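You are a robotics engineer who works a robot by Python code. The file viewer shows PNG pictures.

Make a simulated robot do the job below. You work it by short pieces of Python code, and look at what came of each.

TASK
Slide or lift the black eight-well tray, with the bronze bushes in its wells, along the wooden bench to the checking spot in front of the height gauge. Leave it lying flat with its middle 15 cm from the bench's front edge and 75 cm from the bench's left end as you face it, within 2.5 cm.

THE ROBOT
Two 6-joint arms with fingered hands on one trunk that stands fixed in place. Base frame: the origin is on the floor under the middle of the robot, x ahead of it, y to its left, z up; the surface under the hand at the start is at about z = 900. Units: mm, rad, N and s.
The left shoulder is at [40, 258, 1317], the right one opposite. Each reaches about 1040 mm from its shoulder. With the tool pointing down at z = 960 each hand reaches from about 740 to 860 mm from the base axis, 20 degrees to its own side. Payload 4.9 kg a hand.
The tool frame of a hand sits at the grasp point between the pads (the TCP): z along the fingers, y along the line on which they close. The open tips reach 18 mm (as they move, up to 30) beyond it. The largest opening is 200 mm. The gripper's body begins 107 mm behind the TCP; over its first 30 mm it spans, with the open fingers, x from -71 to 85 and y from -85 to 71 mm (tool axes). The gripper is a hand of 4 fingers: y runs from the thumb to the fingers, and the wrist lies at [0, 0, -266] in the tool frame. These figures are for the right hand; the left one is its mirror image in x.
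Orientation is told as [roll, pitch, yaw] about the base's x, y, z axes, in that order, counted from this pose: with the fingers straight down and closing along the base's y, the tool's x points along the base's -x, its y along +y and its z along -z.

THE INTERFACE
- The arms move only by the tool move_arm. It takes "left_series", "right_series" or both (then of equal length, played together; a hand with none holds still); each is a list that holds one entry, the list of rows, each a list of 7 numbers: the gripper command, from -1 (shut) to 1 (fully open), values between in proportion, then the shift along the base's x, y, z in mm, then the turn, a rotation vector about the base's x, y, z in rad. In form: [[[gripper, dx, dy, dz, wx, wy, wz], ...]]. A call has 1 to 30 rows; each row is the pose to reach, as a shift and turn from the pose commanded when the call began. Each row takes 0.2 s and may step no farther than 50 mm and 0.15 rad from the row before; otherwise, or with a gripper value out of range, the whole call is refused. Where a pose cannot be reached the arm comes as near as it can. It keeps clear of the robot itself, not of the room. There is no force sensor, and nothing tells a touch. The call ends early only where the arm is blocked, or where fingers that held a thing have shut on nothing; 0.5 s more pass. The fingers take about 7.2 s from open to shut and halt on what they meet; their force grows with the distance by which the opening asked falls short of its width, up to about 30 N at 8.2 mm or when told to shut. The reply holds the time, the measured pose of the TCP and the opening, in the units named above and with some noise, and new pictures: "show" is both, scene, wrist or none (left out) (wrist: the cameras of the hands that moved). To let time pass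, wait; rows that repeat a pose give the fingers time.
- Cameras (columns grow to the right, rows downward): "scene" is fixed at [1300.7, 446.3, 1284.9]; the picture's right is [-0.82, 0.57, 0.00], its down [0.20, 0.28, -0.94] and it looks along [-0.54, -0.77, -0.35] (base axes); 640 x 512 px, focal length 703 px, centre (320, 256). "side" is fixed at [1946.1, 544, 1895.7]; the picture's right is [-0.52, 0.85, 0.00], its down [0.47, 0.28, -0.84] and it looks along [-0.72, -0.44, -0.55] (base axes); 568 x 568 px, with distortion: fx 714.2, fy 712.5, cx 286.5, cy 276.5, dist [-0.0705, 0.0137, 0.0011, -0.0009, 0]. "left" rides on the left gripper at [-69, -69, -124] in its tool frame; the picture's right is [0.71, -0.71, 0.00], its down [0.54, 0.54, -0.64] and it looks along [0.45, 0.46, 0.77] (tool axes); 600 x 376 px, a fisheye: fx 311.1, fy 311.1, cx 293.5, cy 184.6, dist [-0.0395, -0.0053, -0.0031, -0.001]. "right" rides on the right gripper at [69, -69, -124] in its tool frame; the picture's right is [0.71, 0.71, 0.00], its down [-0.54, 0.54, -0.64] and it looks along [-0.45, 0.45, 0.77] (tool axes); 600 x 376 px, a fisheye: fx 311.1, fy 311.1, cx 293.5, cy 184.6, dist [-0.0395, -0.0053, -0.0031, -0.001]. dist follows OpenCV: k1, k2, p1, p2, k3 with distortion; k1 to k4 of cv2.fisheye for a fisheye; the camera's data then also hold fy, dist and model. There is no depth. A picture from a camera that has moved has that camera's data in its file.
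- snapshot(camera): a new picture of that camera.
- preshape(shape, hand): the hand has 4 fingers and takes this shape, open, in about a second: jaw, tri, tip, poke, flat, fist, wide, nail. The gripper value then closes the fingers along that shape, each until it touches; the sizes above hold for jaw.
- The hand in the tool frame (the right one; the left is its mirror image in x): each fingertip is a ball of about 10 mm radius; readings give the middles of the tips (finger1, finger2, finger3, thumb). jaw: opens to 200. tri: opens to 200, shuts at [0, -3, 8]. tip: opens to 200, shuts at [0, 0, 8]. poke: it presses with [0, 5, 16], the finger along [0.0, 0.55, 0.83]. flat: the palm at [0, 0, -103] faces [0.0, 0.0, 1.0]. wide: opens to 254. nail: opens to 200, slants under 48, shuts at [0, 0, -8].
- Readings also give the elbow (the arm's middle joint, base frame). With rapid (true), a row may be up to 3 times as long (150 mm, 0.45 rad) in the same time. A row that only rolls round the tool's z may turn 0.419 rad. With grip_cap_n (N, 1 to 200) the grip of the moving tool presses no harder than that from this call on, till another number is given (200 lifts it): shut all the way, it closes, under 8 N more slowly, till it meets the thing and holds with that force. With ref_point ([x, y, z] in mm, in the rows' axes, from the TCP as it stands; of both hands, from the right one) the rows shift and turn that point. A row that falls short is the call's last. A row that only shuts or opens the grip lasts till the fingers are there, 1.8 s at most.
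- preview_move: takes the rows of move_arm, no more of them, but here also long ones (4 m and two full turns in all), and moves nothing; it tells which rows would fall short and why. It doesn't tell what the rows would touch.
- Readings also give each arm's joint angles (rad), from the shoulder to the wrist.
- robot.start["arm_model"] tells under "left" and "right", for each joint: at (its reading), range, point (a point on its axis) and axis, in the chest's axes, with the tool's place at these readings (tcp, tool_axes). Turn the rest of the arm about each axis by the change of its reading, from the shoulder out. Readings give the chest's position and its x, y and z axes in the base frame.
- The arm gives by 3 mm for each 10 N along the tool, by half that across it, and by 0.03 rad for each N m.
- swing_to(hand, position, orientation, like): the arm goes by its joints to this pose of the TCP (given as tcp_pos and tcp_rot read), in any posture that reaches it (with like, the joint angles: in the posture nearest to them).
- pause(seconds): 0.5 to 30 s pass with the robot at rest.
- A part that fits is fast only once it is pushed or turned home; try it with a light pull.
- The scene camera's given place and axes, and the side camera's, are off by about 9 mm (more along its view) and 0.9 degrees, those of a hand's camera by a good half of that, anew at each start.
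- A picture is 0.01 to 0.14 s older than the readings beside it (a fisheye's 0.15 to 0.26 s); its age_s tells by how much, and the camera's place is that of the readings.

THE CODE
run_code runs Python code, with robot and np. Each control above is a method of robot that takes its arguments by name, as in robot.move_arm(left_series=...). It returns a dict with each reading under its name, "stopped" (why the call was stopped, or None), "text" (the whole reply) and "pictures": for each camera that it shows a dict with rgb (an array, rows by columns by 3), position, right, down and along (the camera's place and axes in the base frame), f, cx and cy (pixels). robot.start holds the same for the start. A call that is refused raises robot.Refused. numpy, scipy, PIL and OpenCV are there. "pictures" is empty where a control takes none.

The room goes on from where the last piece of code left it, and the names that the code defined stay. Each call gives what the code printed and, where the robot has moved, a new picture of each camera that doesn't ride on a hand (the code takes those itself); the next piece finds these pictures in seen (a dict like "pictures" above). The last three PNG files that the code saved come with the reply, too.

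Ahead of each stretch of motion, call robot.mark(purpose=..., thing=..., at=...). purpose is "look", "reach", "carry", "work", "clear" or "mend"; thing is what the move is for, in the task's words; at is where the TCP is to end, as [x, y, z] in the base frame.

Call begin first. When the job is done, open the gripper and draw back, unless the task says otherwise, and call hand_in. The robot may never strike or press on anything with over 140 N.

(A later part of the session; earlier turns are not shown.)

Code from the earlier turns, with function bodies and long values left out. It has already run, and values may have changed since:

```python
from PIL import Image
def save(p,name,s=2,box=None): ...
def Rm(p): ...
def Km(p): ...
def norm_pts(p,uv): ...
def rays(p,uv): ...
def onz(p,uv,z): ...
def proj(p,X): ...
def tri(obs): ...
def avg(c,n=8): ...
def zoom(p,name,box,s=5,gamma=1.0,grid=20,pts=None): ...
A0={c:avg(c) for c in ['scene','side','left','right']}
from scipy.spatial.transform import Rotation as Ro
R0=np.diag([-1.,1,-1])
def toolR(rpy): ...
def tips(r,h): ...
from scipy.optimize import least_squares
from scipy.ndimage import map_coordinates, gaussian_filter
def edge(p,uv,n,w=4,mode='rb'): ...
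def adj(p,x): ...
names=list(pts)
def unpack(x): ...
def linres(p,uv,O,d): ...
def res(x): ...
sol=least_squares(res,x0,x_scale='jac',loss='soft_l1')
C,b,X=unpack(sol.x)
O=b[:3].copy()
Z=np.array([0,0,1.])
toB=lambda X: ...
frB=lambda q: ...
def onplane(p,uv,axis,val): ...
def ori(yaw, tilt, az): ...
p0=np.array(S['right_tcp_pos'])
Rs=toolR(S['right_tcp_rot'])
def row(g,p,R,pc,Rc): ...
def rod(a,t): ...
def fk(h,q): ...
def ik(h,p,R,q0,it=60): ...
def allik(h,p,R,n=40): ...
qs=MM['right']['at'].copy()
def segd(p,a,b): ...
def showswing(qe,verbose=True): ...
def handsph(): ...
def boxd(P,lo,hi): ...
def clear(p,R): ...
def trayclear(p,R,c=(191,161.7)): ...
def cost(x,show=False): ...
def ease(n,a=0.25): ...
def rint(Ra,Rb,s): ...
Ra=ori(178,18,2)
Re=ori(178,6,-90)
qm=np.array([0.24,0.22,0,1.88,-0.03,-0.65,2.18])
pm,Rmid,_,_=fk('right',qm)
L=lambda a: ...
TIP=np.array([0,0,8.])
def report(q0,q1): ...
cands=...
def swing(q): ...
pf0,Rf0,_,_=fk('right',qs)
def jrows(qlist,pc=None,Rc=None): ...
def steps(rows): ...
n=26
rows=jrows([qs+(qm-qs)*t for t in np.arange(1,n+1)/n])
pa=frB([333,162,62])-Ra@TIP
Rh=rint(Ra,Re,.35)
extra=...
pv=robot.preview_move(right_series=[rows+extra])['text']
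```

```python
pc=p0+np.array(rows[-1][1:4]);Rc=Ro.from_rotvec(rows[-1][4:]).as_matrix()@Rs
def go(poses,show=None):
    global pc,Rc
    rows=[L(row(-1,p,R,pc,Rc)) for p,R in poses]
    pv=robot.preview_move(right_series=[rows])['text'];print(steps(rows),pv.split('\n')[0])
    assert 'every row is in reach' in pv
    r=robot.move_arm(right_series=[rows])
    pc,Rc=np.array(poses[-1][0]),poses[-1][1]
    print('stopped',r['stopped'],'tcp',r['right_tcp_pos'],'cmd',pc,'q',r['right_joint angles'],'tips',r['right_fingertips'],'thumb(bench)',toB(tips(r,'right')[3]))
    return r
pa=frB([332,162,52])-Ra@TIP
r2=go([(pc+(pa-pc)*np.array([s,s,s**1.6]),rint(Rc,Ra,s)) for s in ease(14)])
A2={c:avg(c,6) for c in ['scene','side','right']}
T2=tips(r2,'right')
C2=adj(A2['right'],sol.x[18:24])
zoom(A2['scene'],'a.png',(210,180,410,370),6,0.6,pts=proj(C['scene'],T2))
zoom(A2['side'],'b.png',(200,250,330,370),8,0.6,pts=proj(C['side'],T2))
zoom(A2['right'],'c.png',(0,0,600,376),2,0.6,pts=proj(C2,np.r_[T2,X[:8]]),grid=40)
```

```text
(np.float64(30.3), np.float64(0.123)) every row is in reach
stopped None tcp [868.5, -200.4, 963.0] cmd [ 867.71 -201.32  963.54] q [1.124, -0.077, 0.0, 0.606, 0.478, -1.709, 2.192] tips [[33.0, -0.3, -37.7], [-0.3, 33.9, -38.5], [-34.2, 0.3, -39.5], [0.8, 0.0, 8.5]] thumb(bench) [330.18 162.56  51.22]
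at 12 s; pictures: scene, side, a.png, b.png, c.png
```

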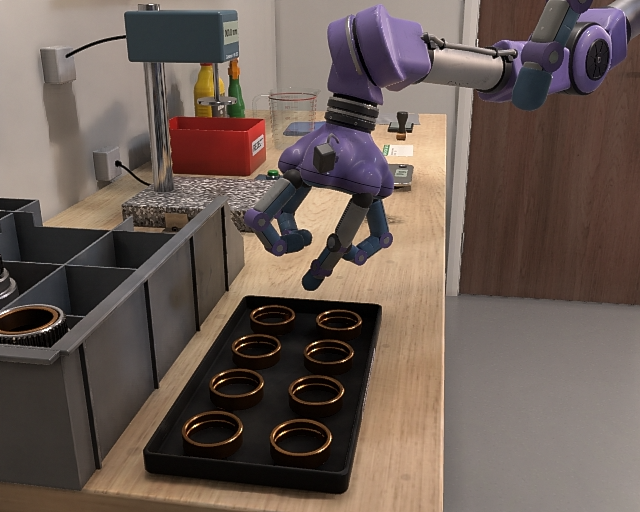

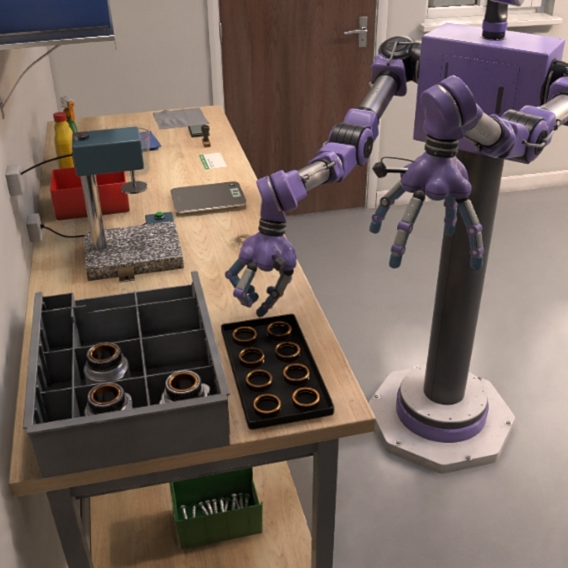

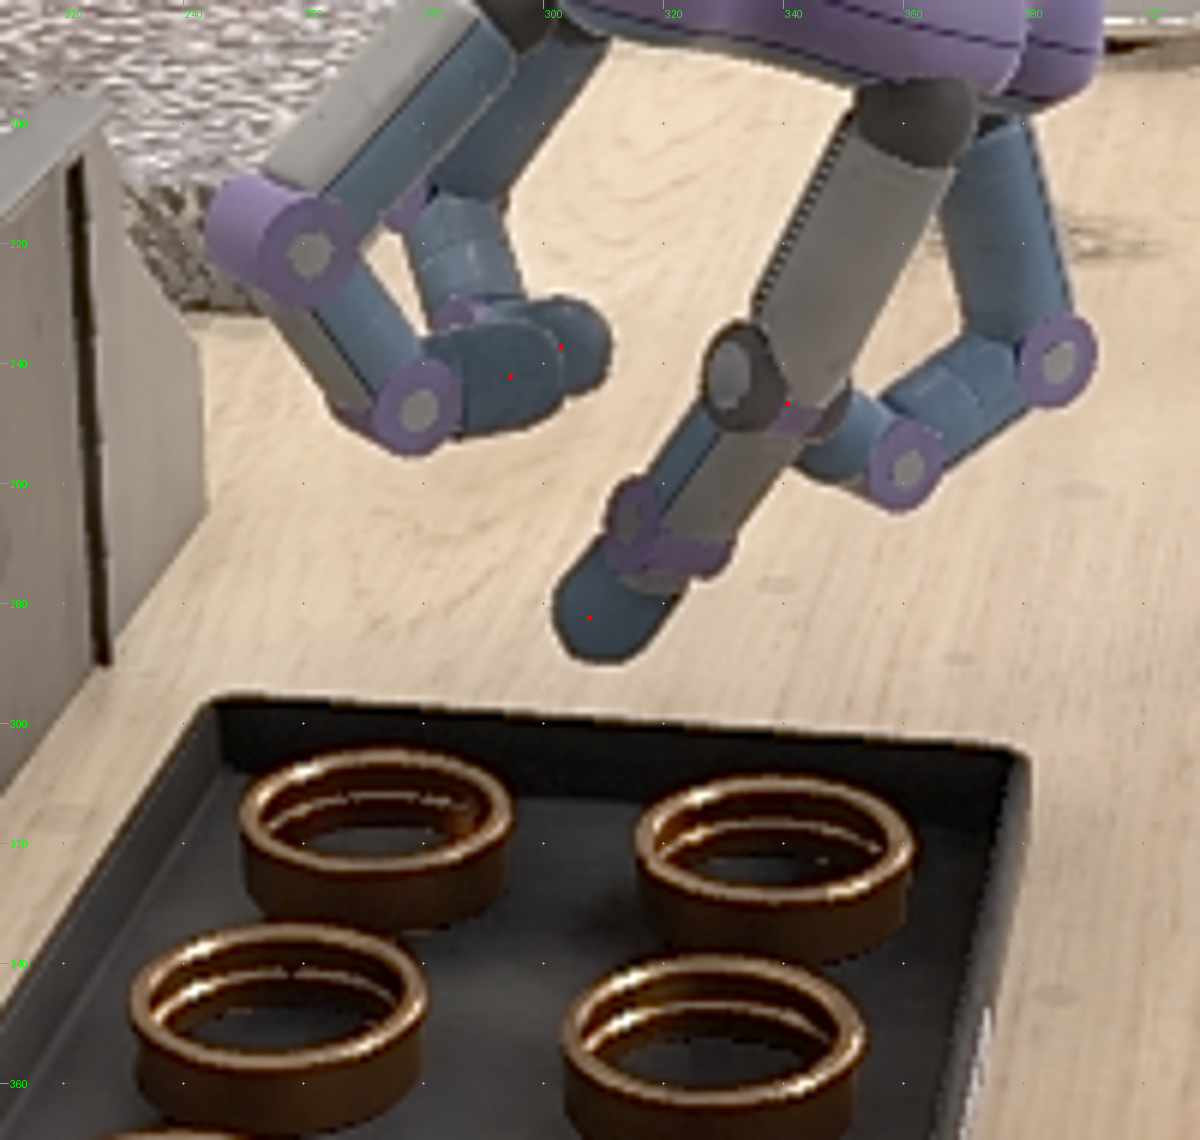

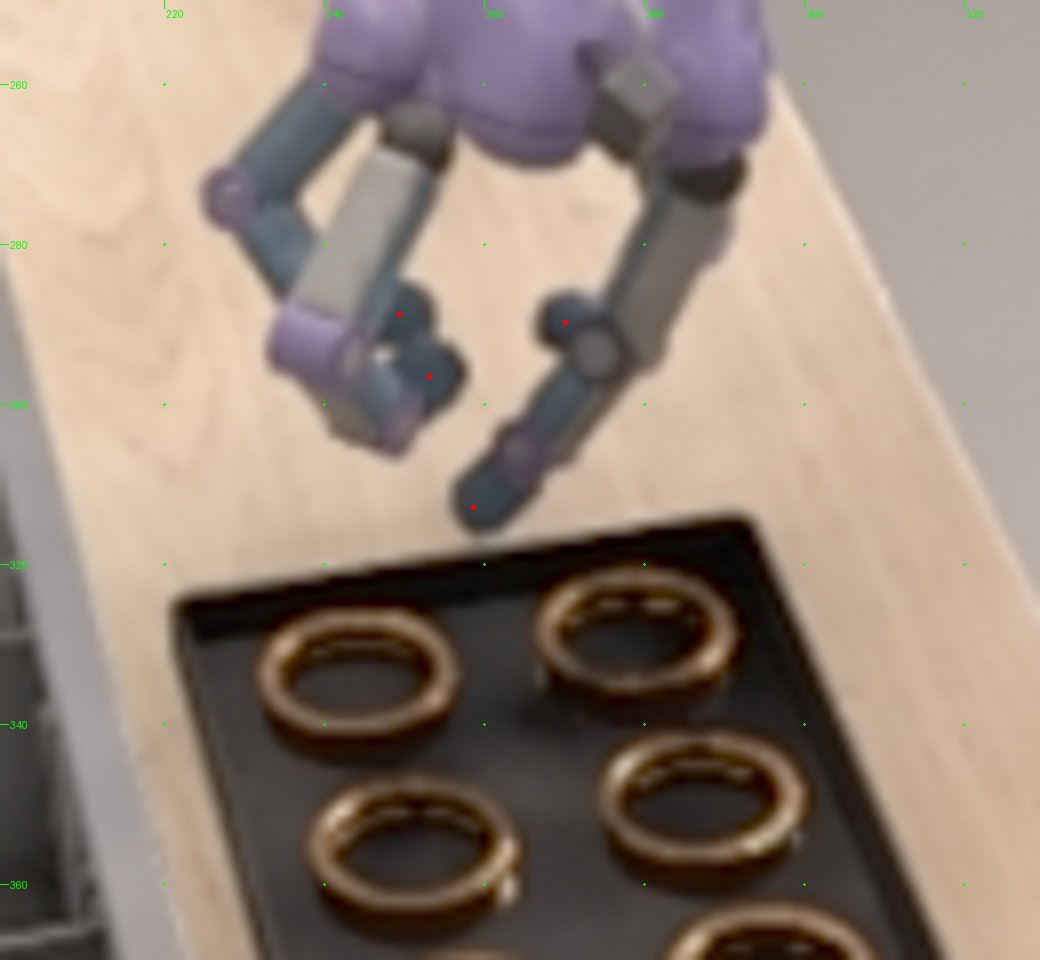

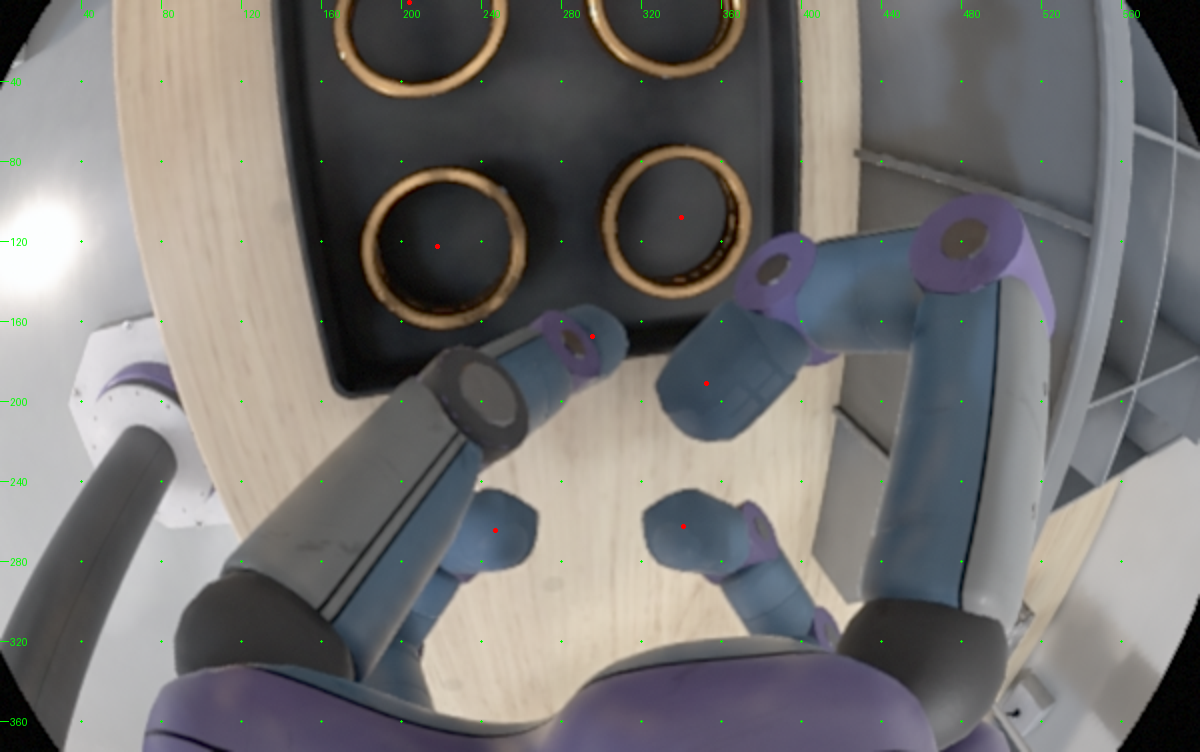

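```python
Xt,e=tri([(C['scene'],(310.3,281.3)),(C['side'],(260,311.7)),(C2,(294.5,170))]);print('thumb seen',toB(Xt),e)
def ringpts(p,c,rad,angs):
    a=np.asarray(p['rgb'],float);g=gaussian_filter(a[...,0],1.2);out=[]
    for t in np.radians(angs):
        rr=np.linspace(rad-8,rad+8,65);u=c[0]+rr*np.cos(t);v=c[1]+rr*np.sin(t)
        w=map_coordinates(g,[v,u],order=1);w=np.maximum(0,w-.7*w.max());out.append([(u*w).sum()/w.sum(),(v*w).sum()/w.sum()])
    return np.array(out)
RP={1:ringpts(A2['right'],(221,123.5),37,range(0,360,30)),0:ringpts(A2['right'],(337.5,110),34.5,range(0,360,30)),
    3:ringpts(A2['right'],(209.5,7),38.5,range(0,181,30)),2:ringpts(A2['right'],(332,-2),36,range(20,161,28))}
front2=[edge(A2['right'],q,(1,0),mode='rb') for q in [(56,20),(59,70),(68,120),(82,170),(102,225)]]
known2={'scene':[(T2[3],(310.3,281.3)),(T2[1],(303,237)),(T2[0],(294.5,241.5))],'side':[(T2[3],(260,311.7)),(T2[0],(253.5,296)),(T2[2],(270.3,289.7))]}
wk=[(T2[3],(294.5,170)),(T2[1],(342,264)),(T2[2],(247,264.5)),(T2[0],(355,192))]
def res2(x):
    r=list(res(x[:-7]));Cc,b,Xx=unpack(x[:-7]);W=adj(A2['right'],x[18:24]+x[-6:])
    r+=list(x[-6:]/[.7,.7,.7,.002,.002,.002])
    for c in known2:
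        for Xk,uv in known2[c]: r+=list((proj(Cc[c],Xk)[0]-uv)/1.2)
    for Xk,uv in wk: r+=list((proj(W,Xk)[0]-uv)/3)
    for i,uv in RP.items(): r+=list((np.linalg.norm((onz(W,uv,Xx[i,2])-Xx[i])[:,:2],axis=1)-x[-7])/0.6)
    r+=list(linres(W,front2,b[:3],np.array([np.cos(b[3]),np.sin(b[3]),0]))/1.0)
    r+=list((proj(W,Xx[names.index('b_rib')])[0]-(416.5,203.5))/2.5)
    return np.array(r)
sol2=least_squares(res2,np.r_[sol.x,24.5,np.zeros(6)],x_scale='jac',loss='soft_l1')
Oold=O.copy();C,b,X=unpack(sol2.x[:-7]);print(sol2.x[:24].reshape(4,6),sol2.x[-7:],b,np.degrees(b[3]));print(np.round(sol2.fun[len(sol.fun):],1))
O=b[:3].copy();U=np.array([np.cos(b[3]),np.sin(b[3]),0]);V=np.array([-U[1],U[0],0]);B=np.stack([U,V,Z],1);zb=O[2]
print('rings',toB(X[:8]),toB(X[:8]).mean(0));print('thumb',toB(T2[3]),'cmd',toB(pc+Rc@TIP))
W=adj(A2['right'],sol2.x[18:24]+sol2.x[-6:])
Xt,e=tri([(C['scene'],(310.3,281.3)),(C['side'],(260,311.7)),(W,(294.5,170))]);print('thumb seen',toB(Xt),e)
print('rim outer',toB(onz(W,[edge(A2['right'],q,(0,1),mode='r') for q in [(322,177),(185,196)]],zb+20)))
print('far wall',onplane(C['scene'],[(305,298.5)],0,351),onplane(C['scene'],[(305,311.5)],0,347))
```

```text
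thumb seen [330.18 160.1   53.54] [array([-0.5, -0.5]), array([-0.3,  0.2]), array([-2.5,  0.1])]
[[ -3.87   0.54   3.91  -0.01  -0.     0.  ]
 [ -1.05  -0.34  -0.8    0.    -0.01   0.  ]
 [  0.33   3.91   3.22  -0.01  -0.     0.  ]
 [ -0.49  -0.39 -12.96   0.01  -0.    -0.  ]] [24.91  0.22  0.29 -0.7   0.    0.   -0.  ] [987.46 149.49 901.52  -2.35] -134.55660310176816
[ 0.3  0.4 -1.   0.1  0.2 -0.4 -1.9  0.2  0.2 -0.4  0.4 -0.1 -1.   0.6 -0.1  0.2 -0.  -0.2  0.6 -0.  -0.5 -0.7  0.7 -0.3 -1.3  0.1 -0.7 -0.9 -0.1
  0.2  0.   0.2 -0.2 -0.3 -0.2  0.1  0.1  0.5 -0.4 -0.2  0.3  0.1 -0.1  0.  -0.1 -0.2  0.2  0.3  0.4 -1.   0.3  0.4  0.  -0.3  0.1  0.1 -0.1  0.2
  0.2 -0.1 -0.5  0.4  0.6 -1.2 -0.8 -0.3 -0.1  0.6  0.9  0.5]
rings [[307.54 202.12  17.81]
 [307.09 122.31  17.88]
 [229.91 202.3   17.83]
 [229.66 122.64  17.8 ]
 [152.06 202.27  17.79]
 [151.85 122.45  17.82]
 [ 74.1  201.97  17.8 ]
 [ 74.6  122.44  17.81]] [190.85 162.31  17.82]
thumb [330.38 163.06  53.63] cmd [332.2  162.5   54.41]
thumb seen [329.72 160.78  55.05] [array([-0.5, -0.5]), array([-0.1,  0.3]), array([-1.7,  0.4])]
rim outer [[354.62 187.47  20.  ]
 [354.58  88.71  20.  ]]
far wall [[351.   171.03  21.64]] [[347.   170.44   5.81]]
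at 12 s; pictures: none, as the robot has not moved
```

```python
ph=frB([334,163.3,16.7])-Ra@TIP
robot.mark(purpose="reach",thing="black eight-well tray",at=L(ph))
r3=go([(pc+(ph-pc)*s,Ra) for s in ease(5,.4)])
A3={c:avg(c,6) for c in ['scene','side','right']}
T3=tips(r3,'right')
zoom(A3['scene'],'a.png',(230,250,400,380),7,0.5,pts=proj(C['scene'],T3))
zoom(A3['side'],'b.png',(200,270,330,370),8,0.5,pts=proj(C['side'],T3))
zoom(A3['right'],'c.png',(100,40,480,320),3,0.5,grid=40)
```

```text
(np.float64(12.6), np.float64(0.0)) every row is in reach
stopped None tcp [866.7, -203.7, 926.2] cmd [ 867.01 -203.17  925.83] q [1.108, -0.072, 0.0, 0.539, 0.435, -1.597, 2.145] tips [[33.0, -0.3, -37.7], [-0.3, 33.9, -38.5], [-34.2, 0.3, -39.5], [0.8, 0.0, 8.5]] thumb(bench) [333.98 164.09  16.83]
at 14 s; pictures: scene, side, a.png, b.png, c.png
```

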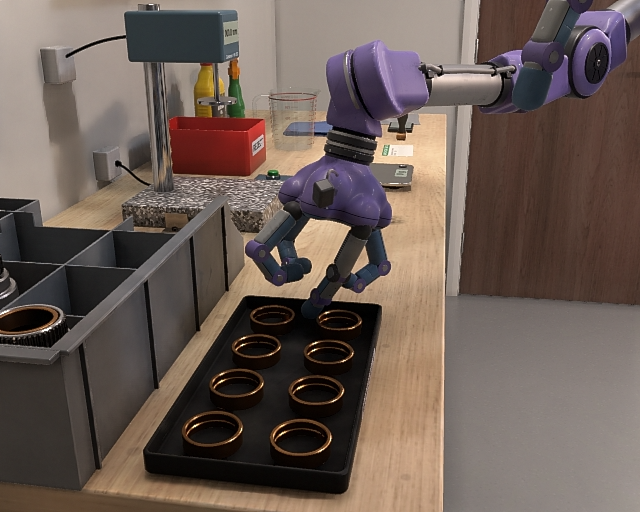

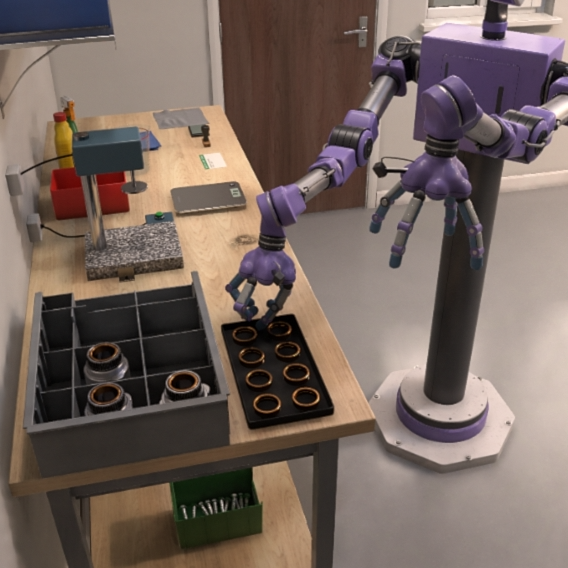

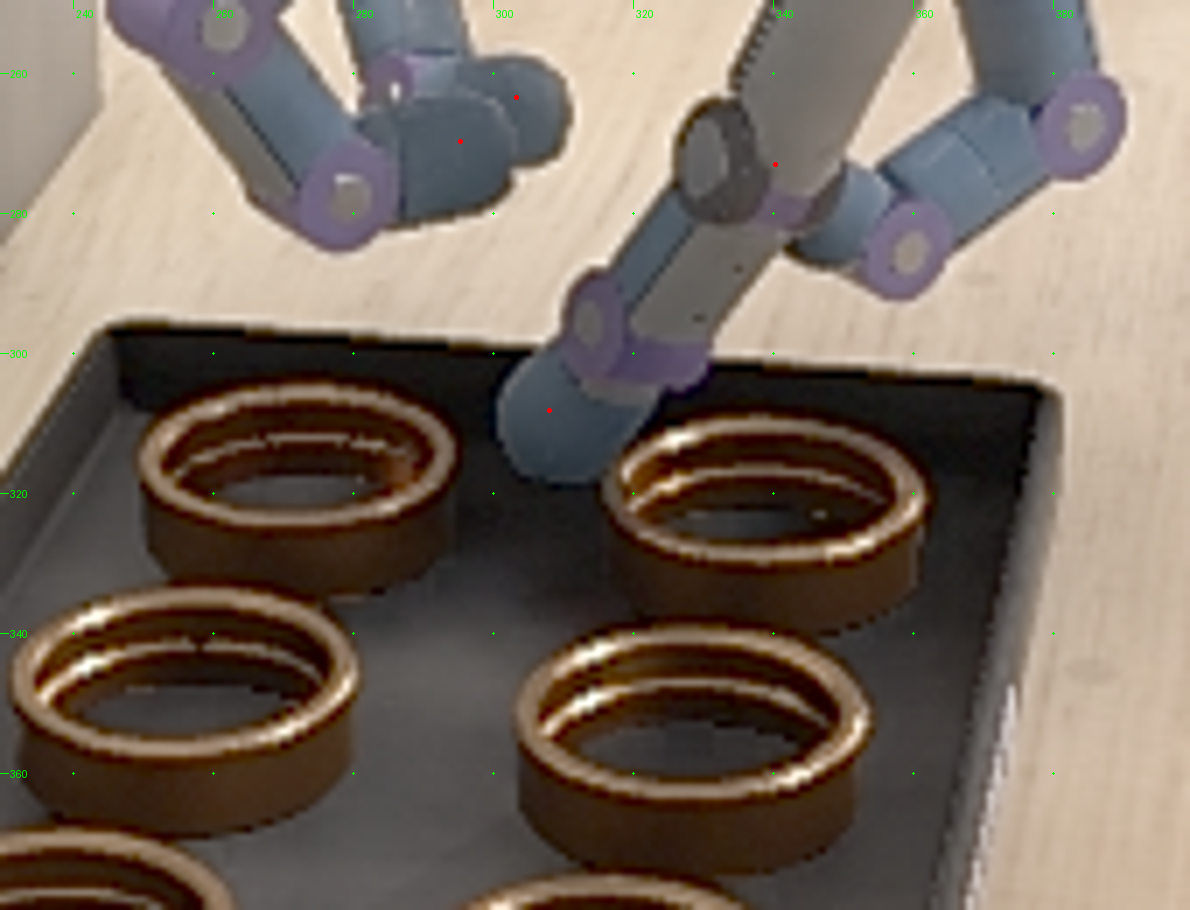

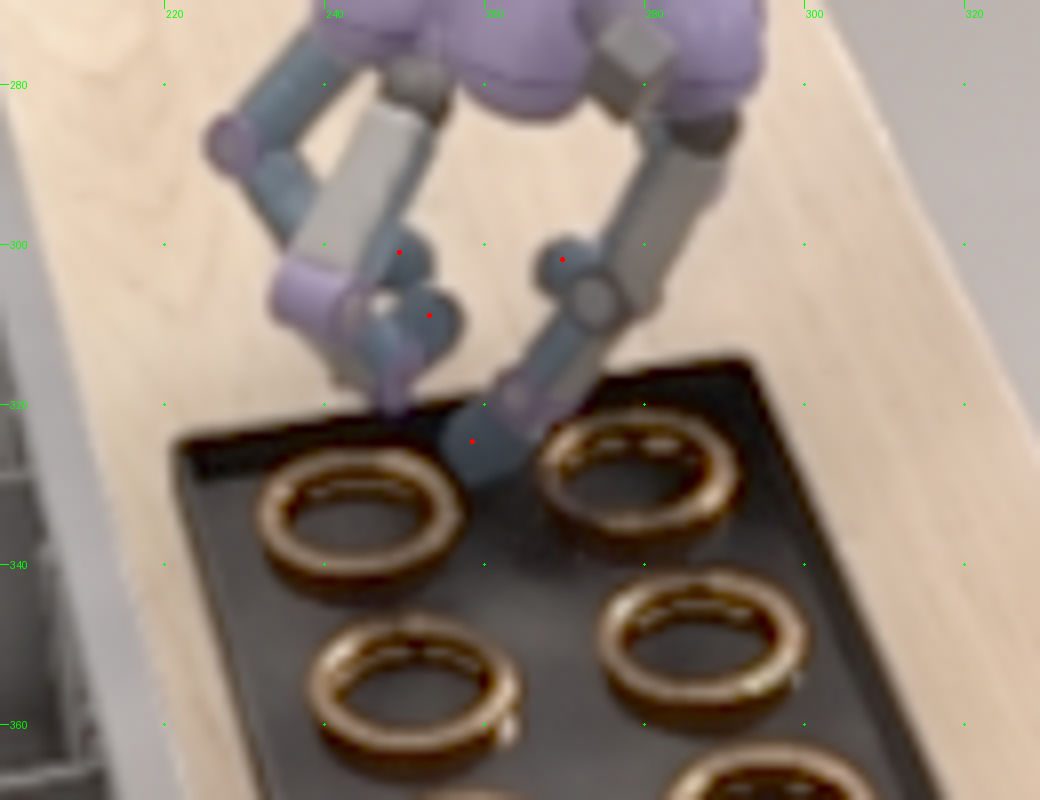

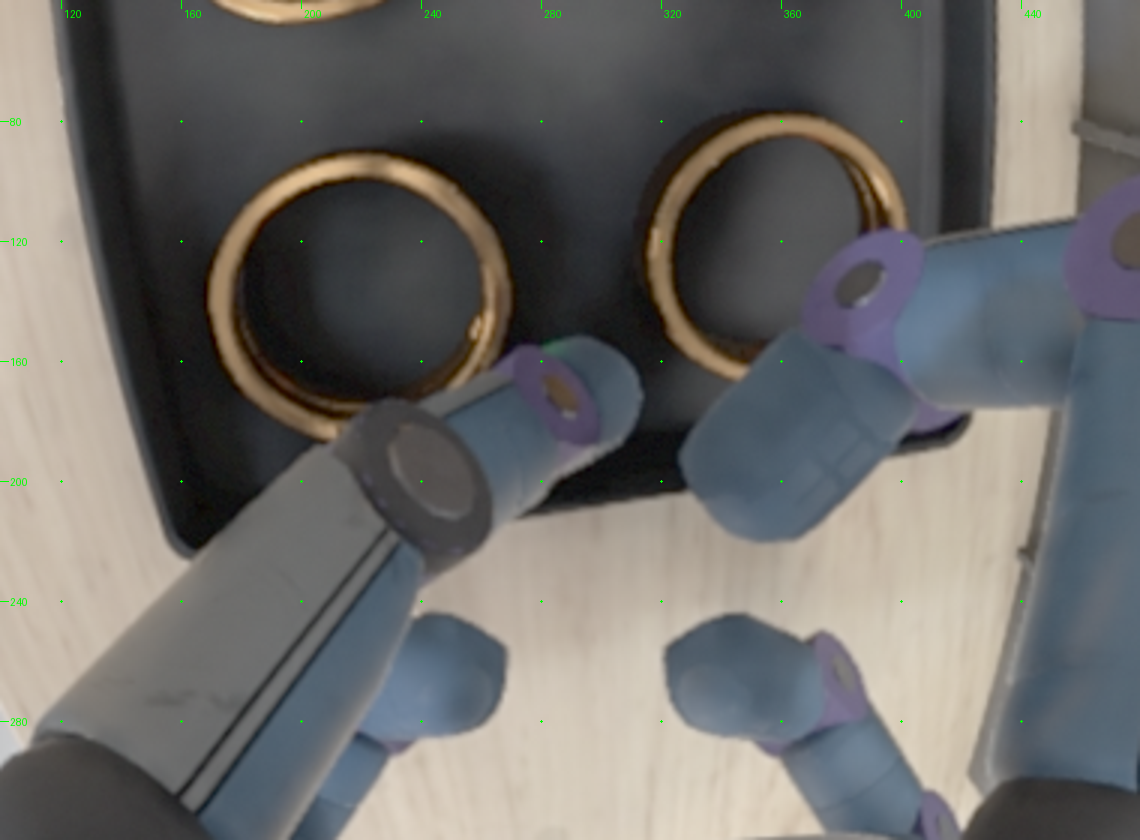

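```python
def pullpose(u,z=16.7,dv=0):
    s=(u-334)/567;R=rint(Ra,Re,max(s,0)**1.5)
    return frB([u,163.3-12*min(1,2*s)+dv,z])-R@TIP,R
robot.mark(purpose="carry",thing="black eight-well tray",at=L(pullpose(901)[0]))
r4=go([pullpose(334+150*s) for s in ease(13,.4)])
A4={c:avg(c,6) for c in ['scene','side','right']}
T4=tips(r4,'right')
zoom(A4['scene'],'a.png',(170,190,420,430),5,0.5,pts=proj(C['scene'],T4))
zoom(A4['right'],'c.png',(100,40,480,320),3,0.5,grid=40)
```

```text
(np.float64(19.2), np.float64(0.007)) every row is in reach
stopped None tcp [758.3, -304.5, 926.3] cmd [ 757.57 -305.47  925.93] q [0.716, 0.087, 0.0, 1.255, 0.796, -2.107, 2.297] tips [[33.0, -0.3, -37.7], [-0.3, 33.9, -38.5], [-34.2, 0.3, -39.5], [0.8, 0.0, 8.5]] thumb(bench) [482.21 157.44  16.8 ]
at 17 s; pictures: scene, side, a.png, c.png
```

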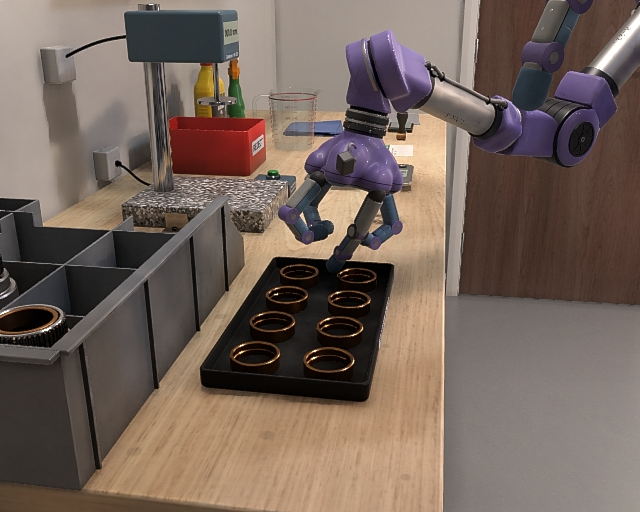

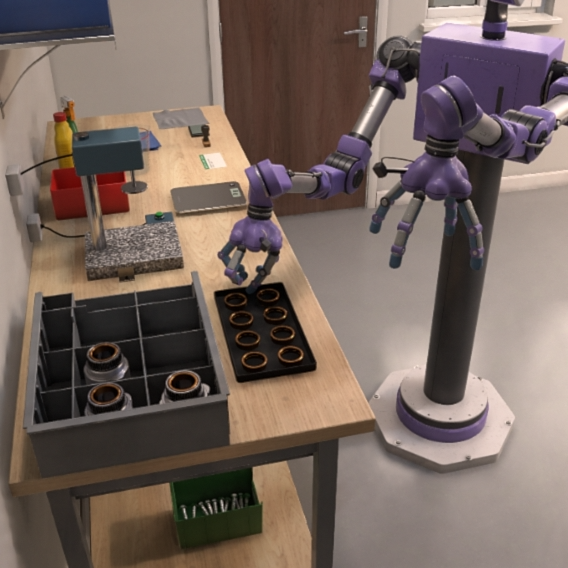

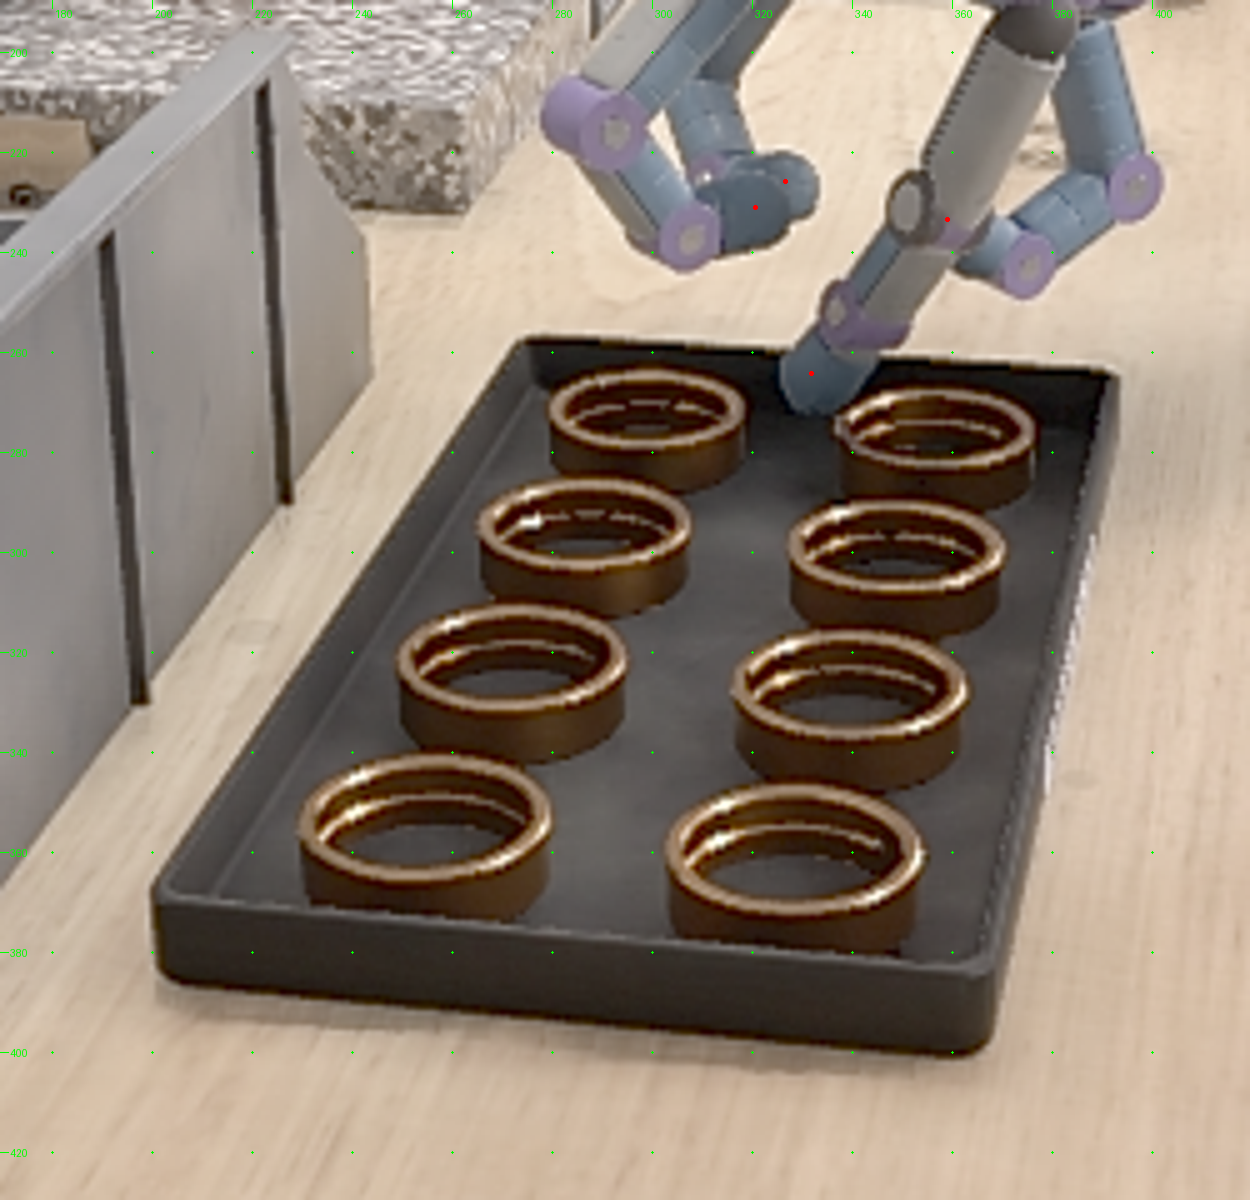

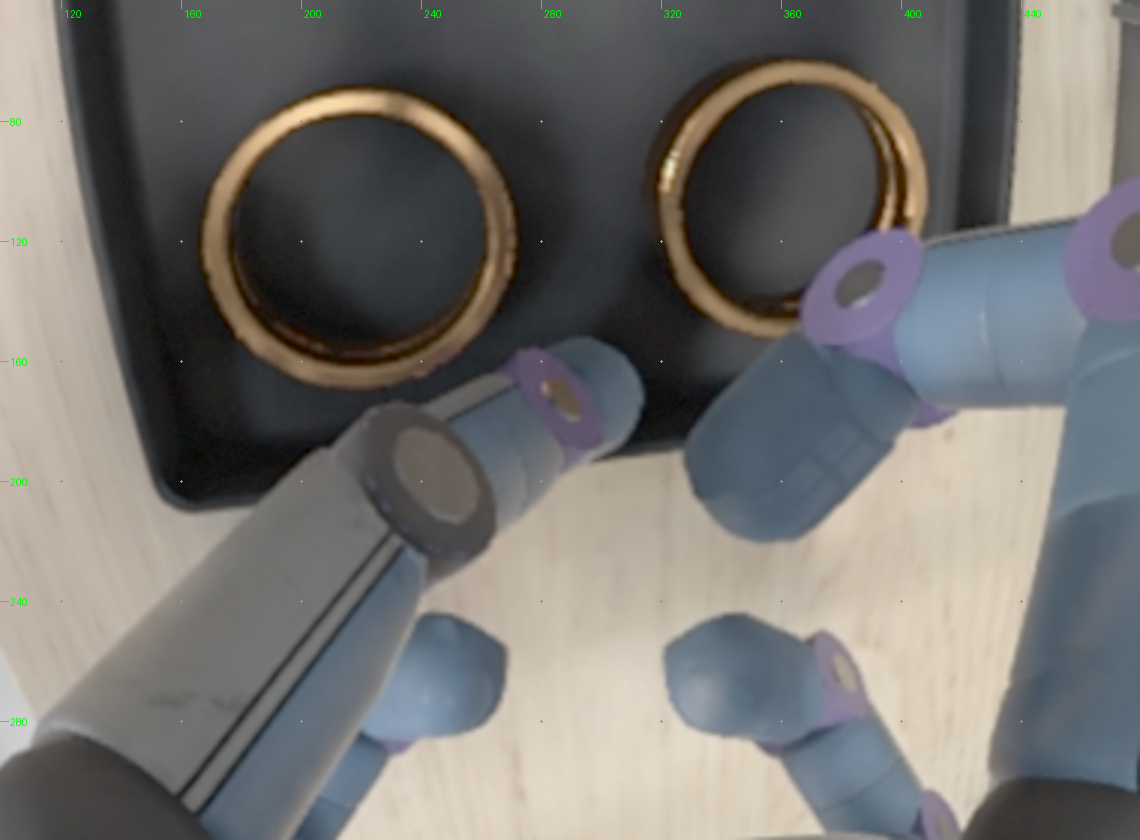

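```python
rg=toB(onz(C['scene'],[(299,271.3),(356.7,275),(286.5,294.2),(349,298.5),(272,321),(339.7,326.2),(254.6,353),(328.7,359.2)],zb+17.8))
c=rg.mean(0);print(rg,c)
uend=484+750-c[0];print(uend,{k:round(v) for k,v in clear(*pullpose(uend)).items()})
assert 890<uend<908
robot.mark(purpose="carry",thing="black eight-well tray",at=L(pullpose(uend)[0]))
r5=go([pullpose(484+(uend-484)*s) for s in ease(26,.25)])
A5={c:avg(c,6) for c in ['scene','side','right']}
T5=tips(r5,'right')
zoom(A5['scene'],'a.png',(270,140,460,290),7,0.5,pts=proj(C['scene'],T5),grid=10)
zoom(A5['side'],'b.png',(160,170,320,300),8,0.5,pts=proj(C['side'],T5),grid=10)
zoom(A5['right'],'c.png',(0,0,600,376),2,0.6,grid=40)
```

```text
[[446.52 197.56  17.8 ]
 [446.01 118.    17.8 ]
 [368.5  198.27  17.8 ]
 [368.17 118.38  17.8 ]
 [290.79 198.82  17.8 ]
 [290.21 119.01  17.8 ]
 [212.88 199.46  17.8 ]
 [212.47 119.56  17.8 ]] [329.44 158.63  17.8 ]
904.5561527758541 {'head': 159, 'granite': 72, 'crate': 292, 'red': 190, 'scale': 16, 'bench': 9}
(np.float64(21.5), np.float64(0.018)) every row is in reach
stopped None tcp [460.3, -600.1, 927.0] cmd [ 460.65 -600.37  926.17] q [-0.077, 1.279, 0.0, 1.772, 1.78, -1.913, 2.417] tips [[33.0, -0.3, -37.7], [-0.3, 33.9, -38.5], [-34.2, 0.3, -39.5], [0.8, 0.0, 8.5]] thumb(bench) [904.08 151.53  17.03]
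at 22 s; pictures: scene, side, a.png, b.png, c.png
```

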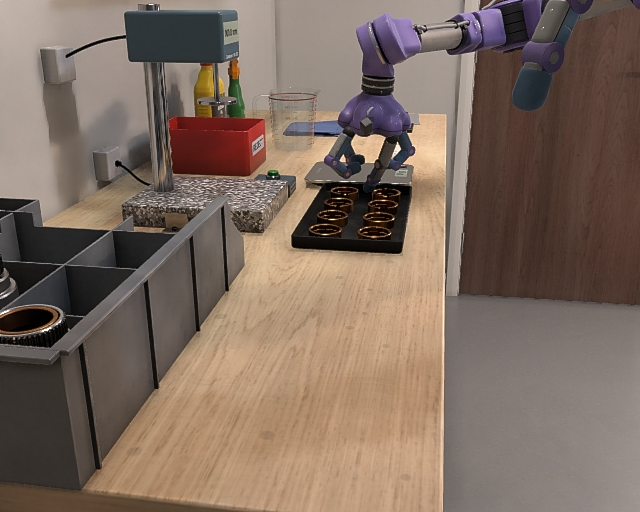

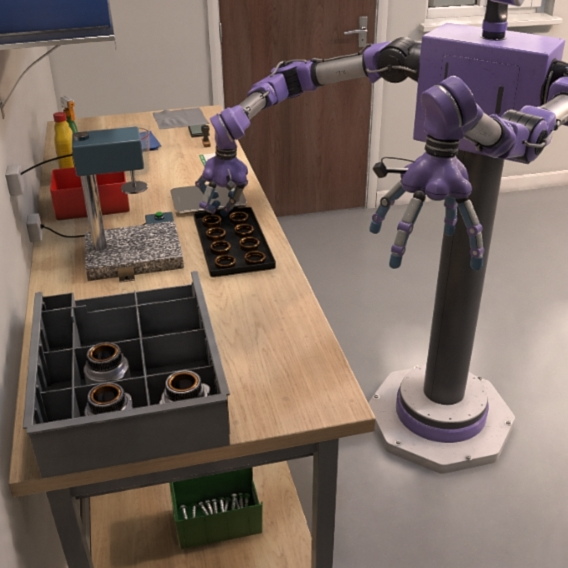

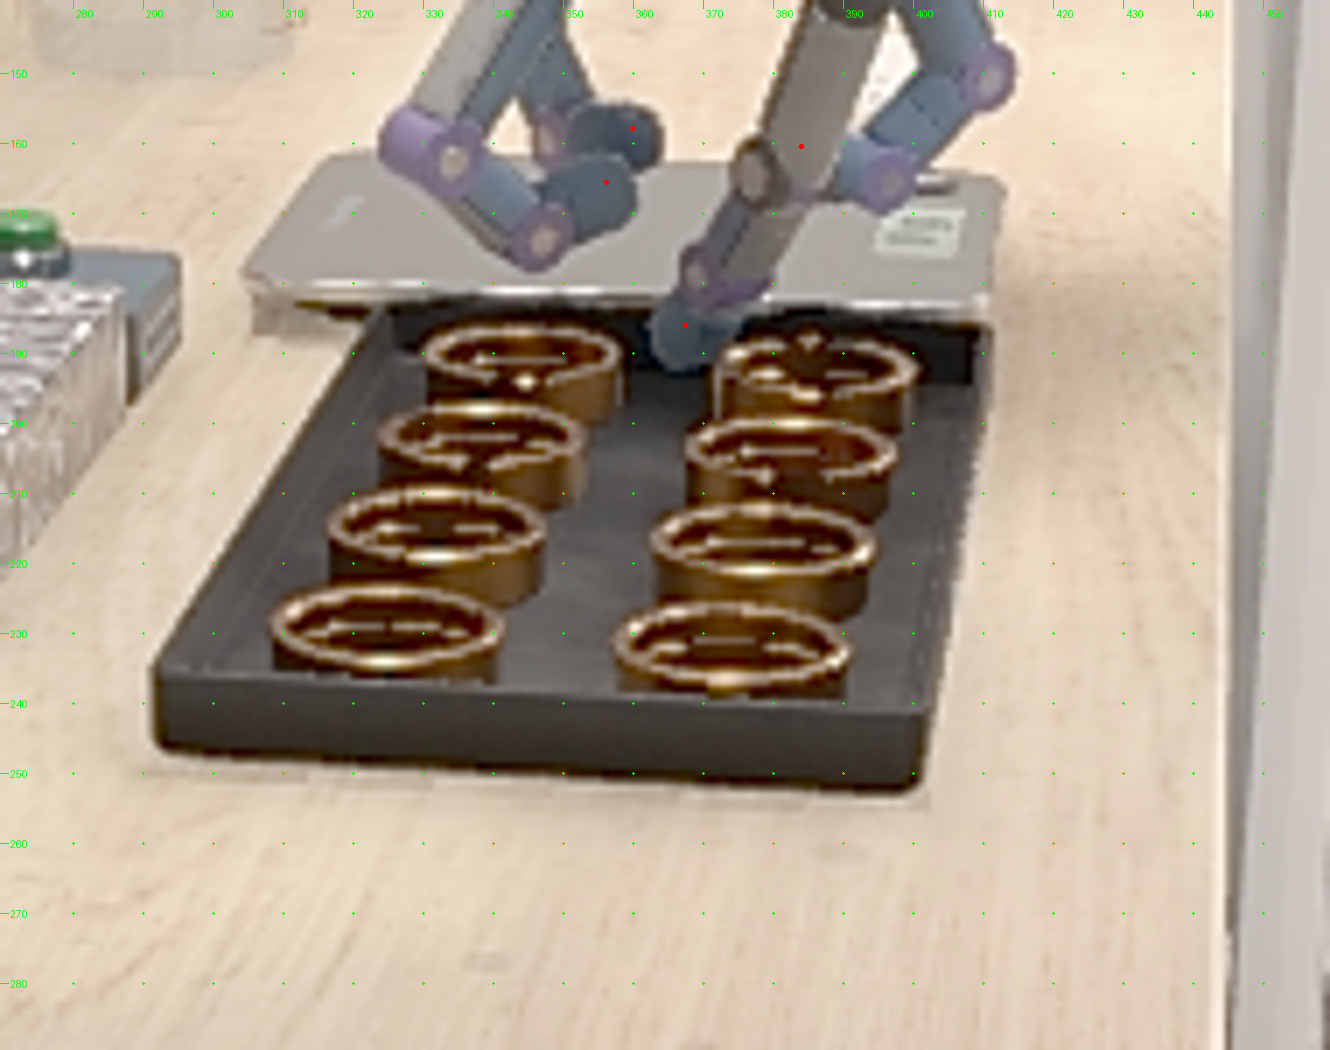

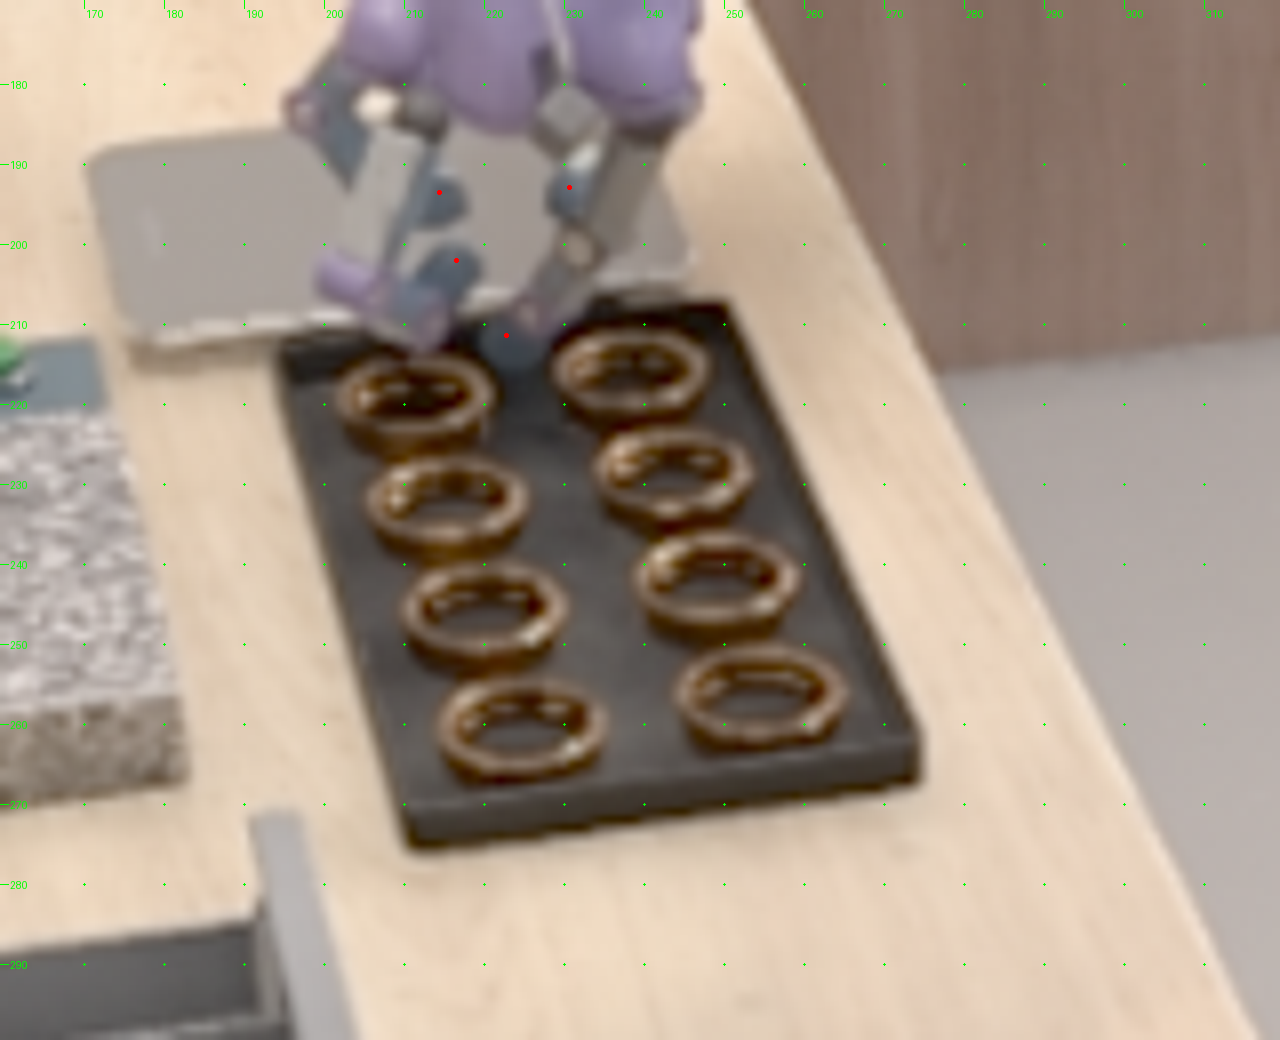

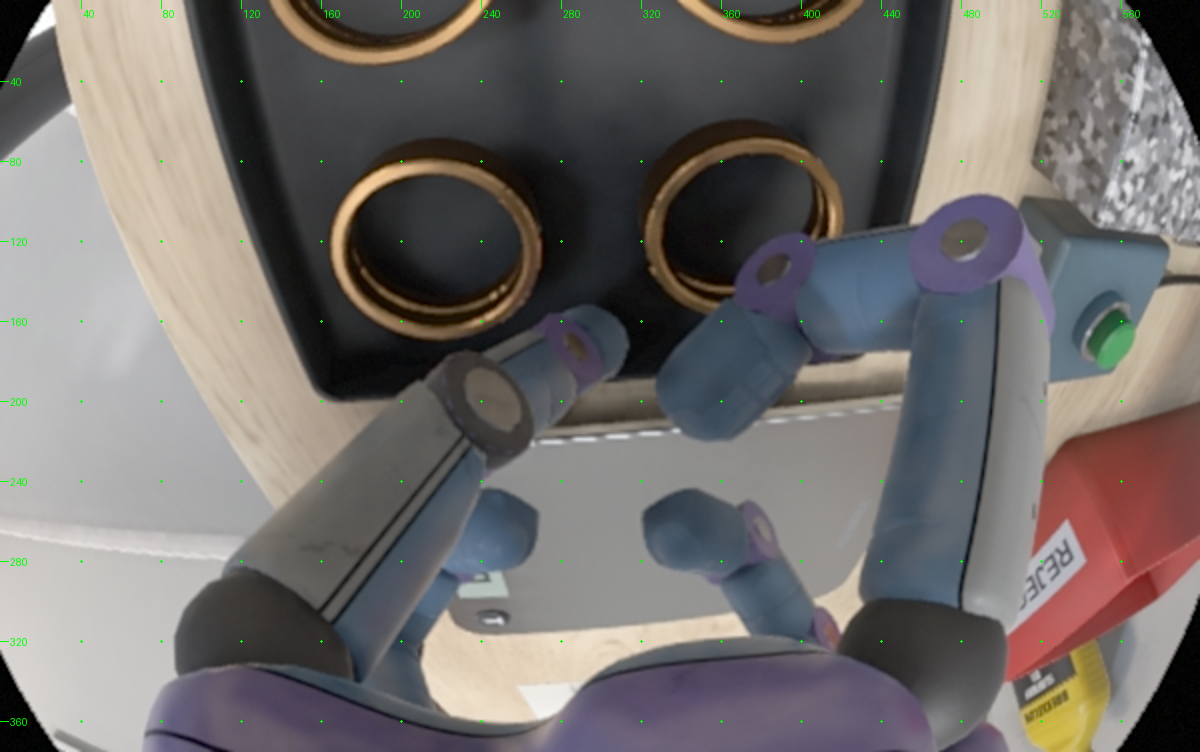

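```python
fs=[(344.4,190),(386.4,192.3),(338.5,201.6),(382.5,204),(332,214.5),(378.5,216.8),(324.9,228.8),(374.1,231.5)]
fd=[(211.5,219),(238.4,215.8),(215.4,231.8),(243.7,228.3),(220,245.3),(249,241.4),(224.8,260),(254.6,255.7)]
print('scene',toB(onz(C['scene'],fs,zb+17.8)).mean(0),'side',toB(onz(C['side'],fd,zb+17.8)).mean(0))
F=np.array([tri([(C['scene'],a),(C['side'],d)])[0] for a,d in zip(fs,fd)]);print(toB(F),toB(F).mean(0))
out=[]
for s in ease(10,.35):
    du=-6*min(1,s/0.07)-55*max(0,(s-.15)/.85)**1.3;dv=-75*max(0,(s-.15)/.85)**1.3
    out.append((pc+U*du+V*dv+Z*165*max(0,(s-.02)/.98),Rc))
q=np.array(r5['right_joint angles'])
for p,R in out:
    q,e=ik('right',p,R,q);print(np.round(toB(p+R@TIP)),q,round(e,1),trayclear(p,R,(752,151)))
```

```text
scene [747.01 151.81  17.8 ] side [748.44 151.65  17.8 ]
[[862.8  191.4   18.68]
 [867.9  111.63  16.07]
 [787.08 191.95  17.67]
 [787.24 111.76  17.23]
 [709.37 191.79  17.68]
 [710.29 111.89  17.55]
 [631.23 191.65  17.74]
 [633.25 112.04  17.22]] [748.65 151.76  17.48]
[903. 151.  17.] [-0.06  1.26  0.    1.76  1.78 -1.95  2.42] 0.0 [-8.2 -2.4 28.4 39.1 12.9 38.8]
[899. 151.  28.] [-0.03  1.25  0.    1.77  1.81 -1.99  2.45] 0.0 [ 2.3  9.  35.5 46.6 16.2 50. ]
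[897. 149.  47.] [-0.03  1.31  0.    1.79  1.86 -1.98  2.47] 0.0 [20.2 26.7 52.  60.8 29.  68.5]
[890. 140.  72.] [-0.03  1.38  0.    1.83  1.93 -1.98  2.51] 0.0 [46.1 52.6 74.7 78.3 48.1 93.5]
[881. 128.  98.] [-0.02  1.44  0.    1.88  2.   -1.99  2.57] 0.0 [ 73.5  80.   99.5  90.6  72.2 119.4]
[871. 113. 124.] [ 0.03  1.44  0.    1.93  2.07 -2.08  2.66] 0.0 [101.3 107.9 125.3 105.8  98.1 145.3]
[860.  98. 149.] [ 0.13  1.38  0.    1.97  2.17 -2.27  2.81] 0.0 [128.5 135.1 151.2 124.7 123.  170.3]
[851.  86. 167.] [ 0.21  1.3   0.    2.    2.28 -2.48  2.97] 0.0 [148.8 155.5 171.6 140.7 141.5 188.7]
[845.  79. 178.] [ 0.26  1.26  0.    2.01  2.38 -2.63  3.  ] 30.7 [161.1 167.7 184.2 151.  152.7 199.8]
[844.  76. 182.] [ 0.27  1.24  0.    2.02  2.43 -2.68  3.  ] 46.9 [165.2 171.8 188.5 154.5 156.6 203.5]
at 22 s; pictures: none, as the robot has not moved
```

```python
path=[(-4,0,0.5),(-7,-1,9),(-8,-3,28),(-13,-10,55),(-21,-22,84),(-30,-35,111),(-37,-46,132),(-41,-52,145),(-42,-54,149)]
out=[(pc+B@np.array(d,float),Rc) for d in path]
robot.mark(purpose="clear",thing="black eight-well tray",at=L(out[-1][0]))
r6=go(out)
if r6['stopped'] is None and r6['right_tcp_pos'][2]>1050:
    r7=robot.preshape(shape='jaw',hand='right');print(r7['right_grip_width'],r7['right_shape'])
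A6={c:avg(c,6) for c in ['scene','side']}
zoom(A6['scene'],'a.png',(270,140,460,290),6,0.5,pts=fs,grid=50)
Image.fromarray(np.hstack([A0['side']['rgb'],A6['side']['rgb'],np.clip(3*np.abs(A6['side']['rgb']-A0['side']['rgb']),0,255)]).astype(np.uint8)).save('b.png')
Image.fromarray(np.hstack([A6['scene']['rgb'],np.clip(3*np.abs(A6['scene']['rgb']-A0['scene']['rgb']),0,255)]).astype(np.uint8)).save('c.png')
```

```text
(np.float64(32.4), np.float64(0.0)) every row is in reach
stopped None tcp [450.6, -530.8, 1075.4] cmd [ 451.64 -532.56 1075.17] q [-0.024, 1.703, 0.0, 1.972, 2.185, -1.871, 2.608] tips [[33.0, -0.3, -37.7], [-0.3, 33.9, -38.5], [-34.2, 0.3, -39.5], [0.8, 0.0, 8.5]] thumb(bench) [861.55  95.92 165.42]
190.3 jaw
at 26 s; pictures: scene, side, a.png, b.png, c.png
```

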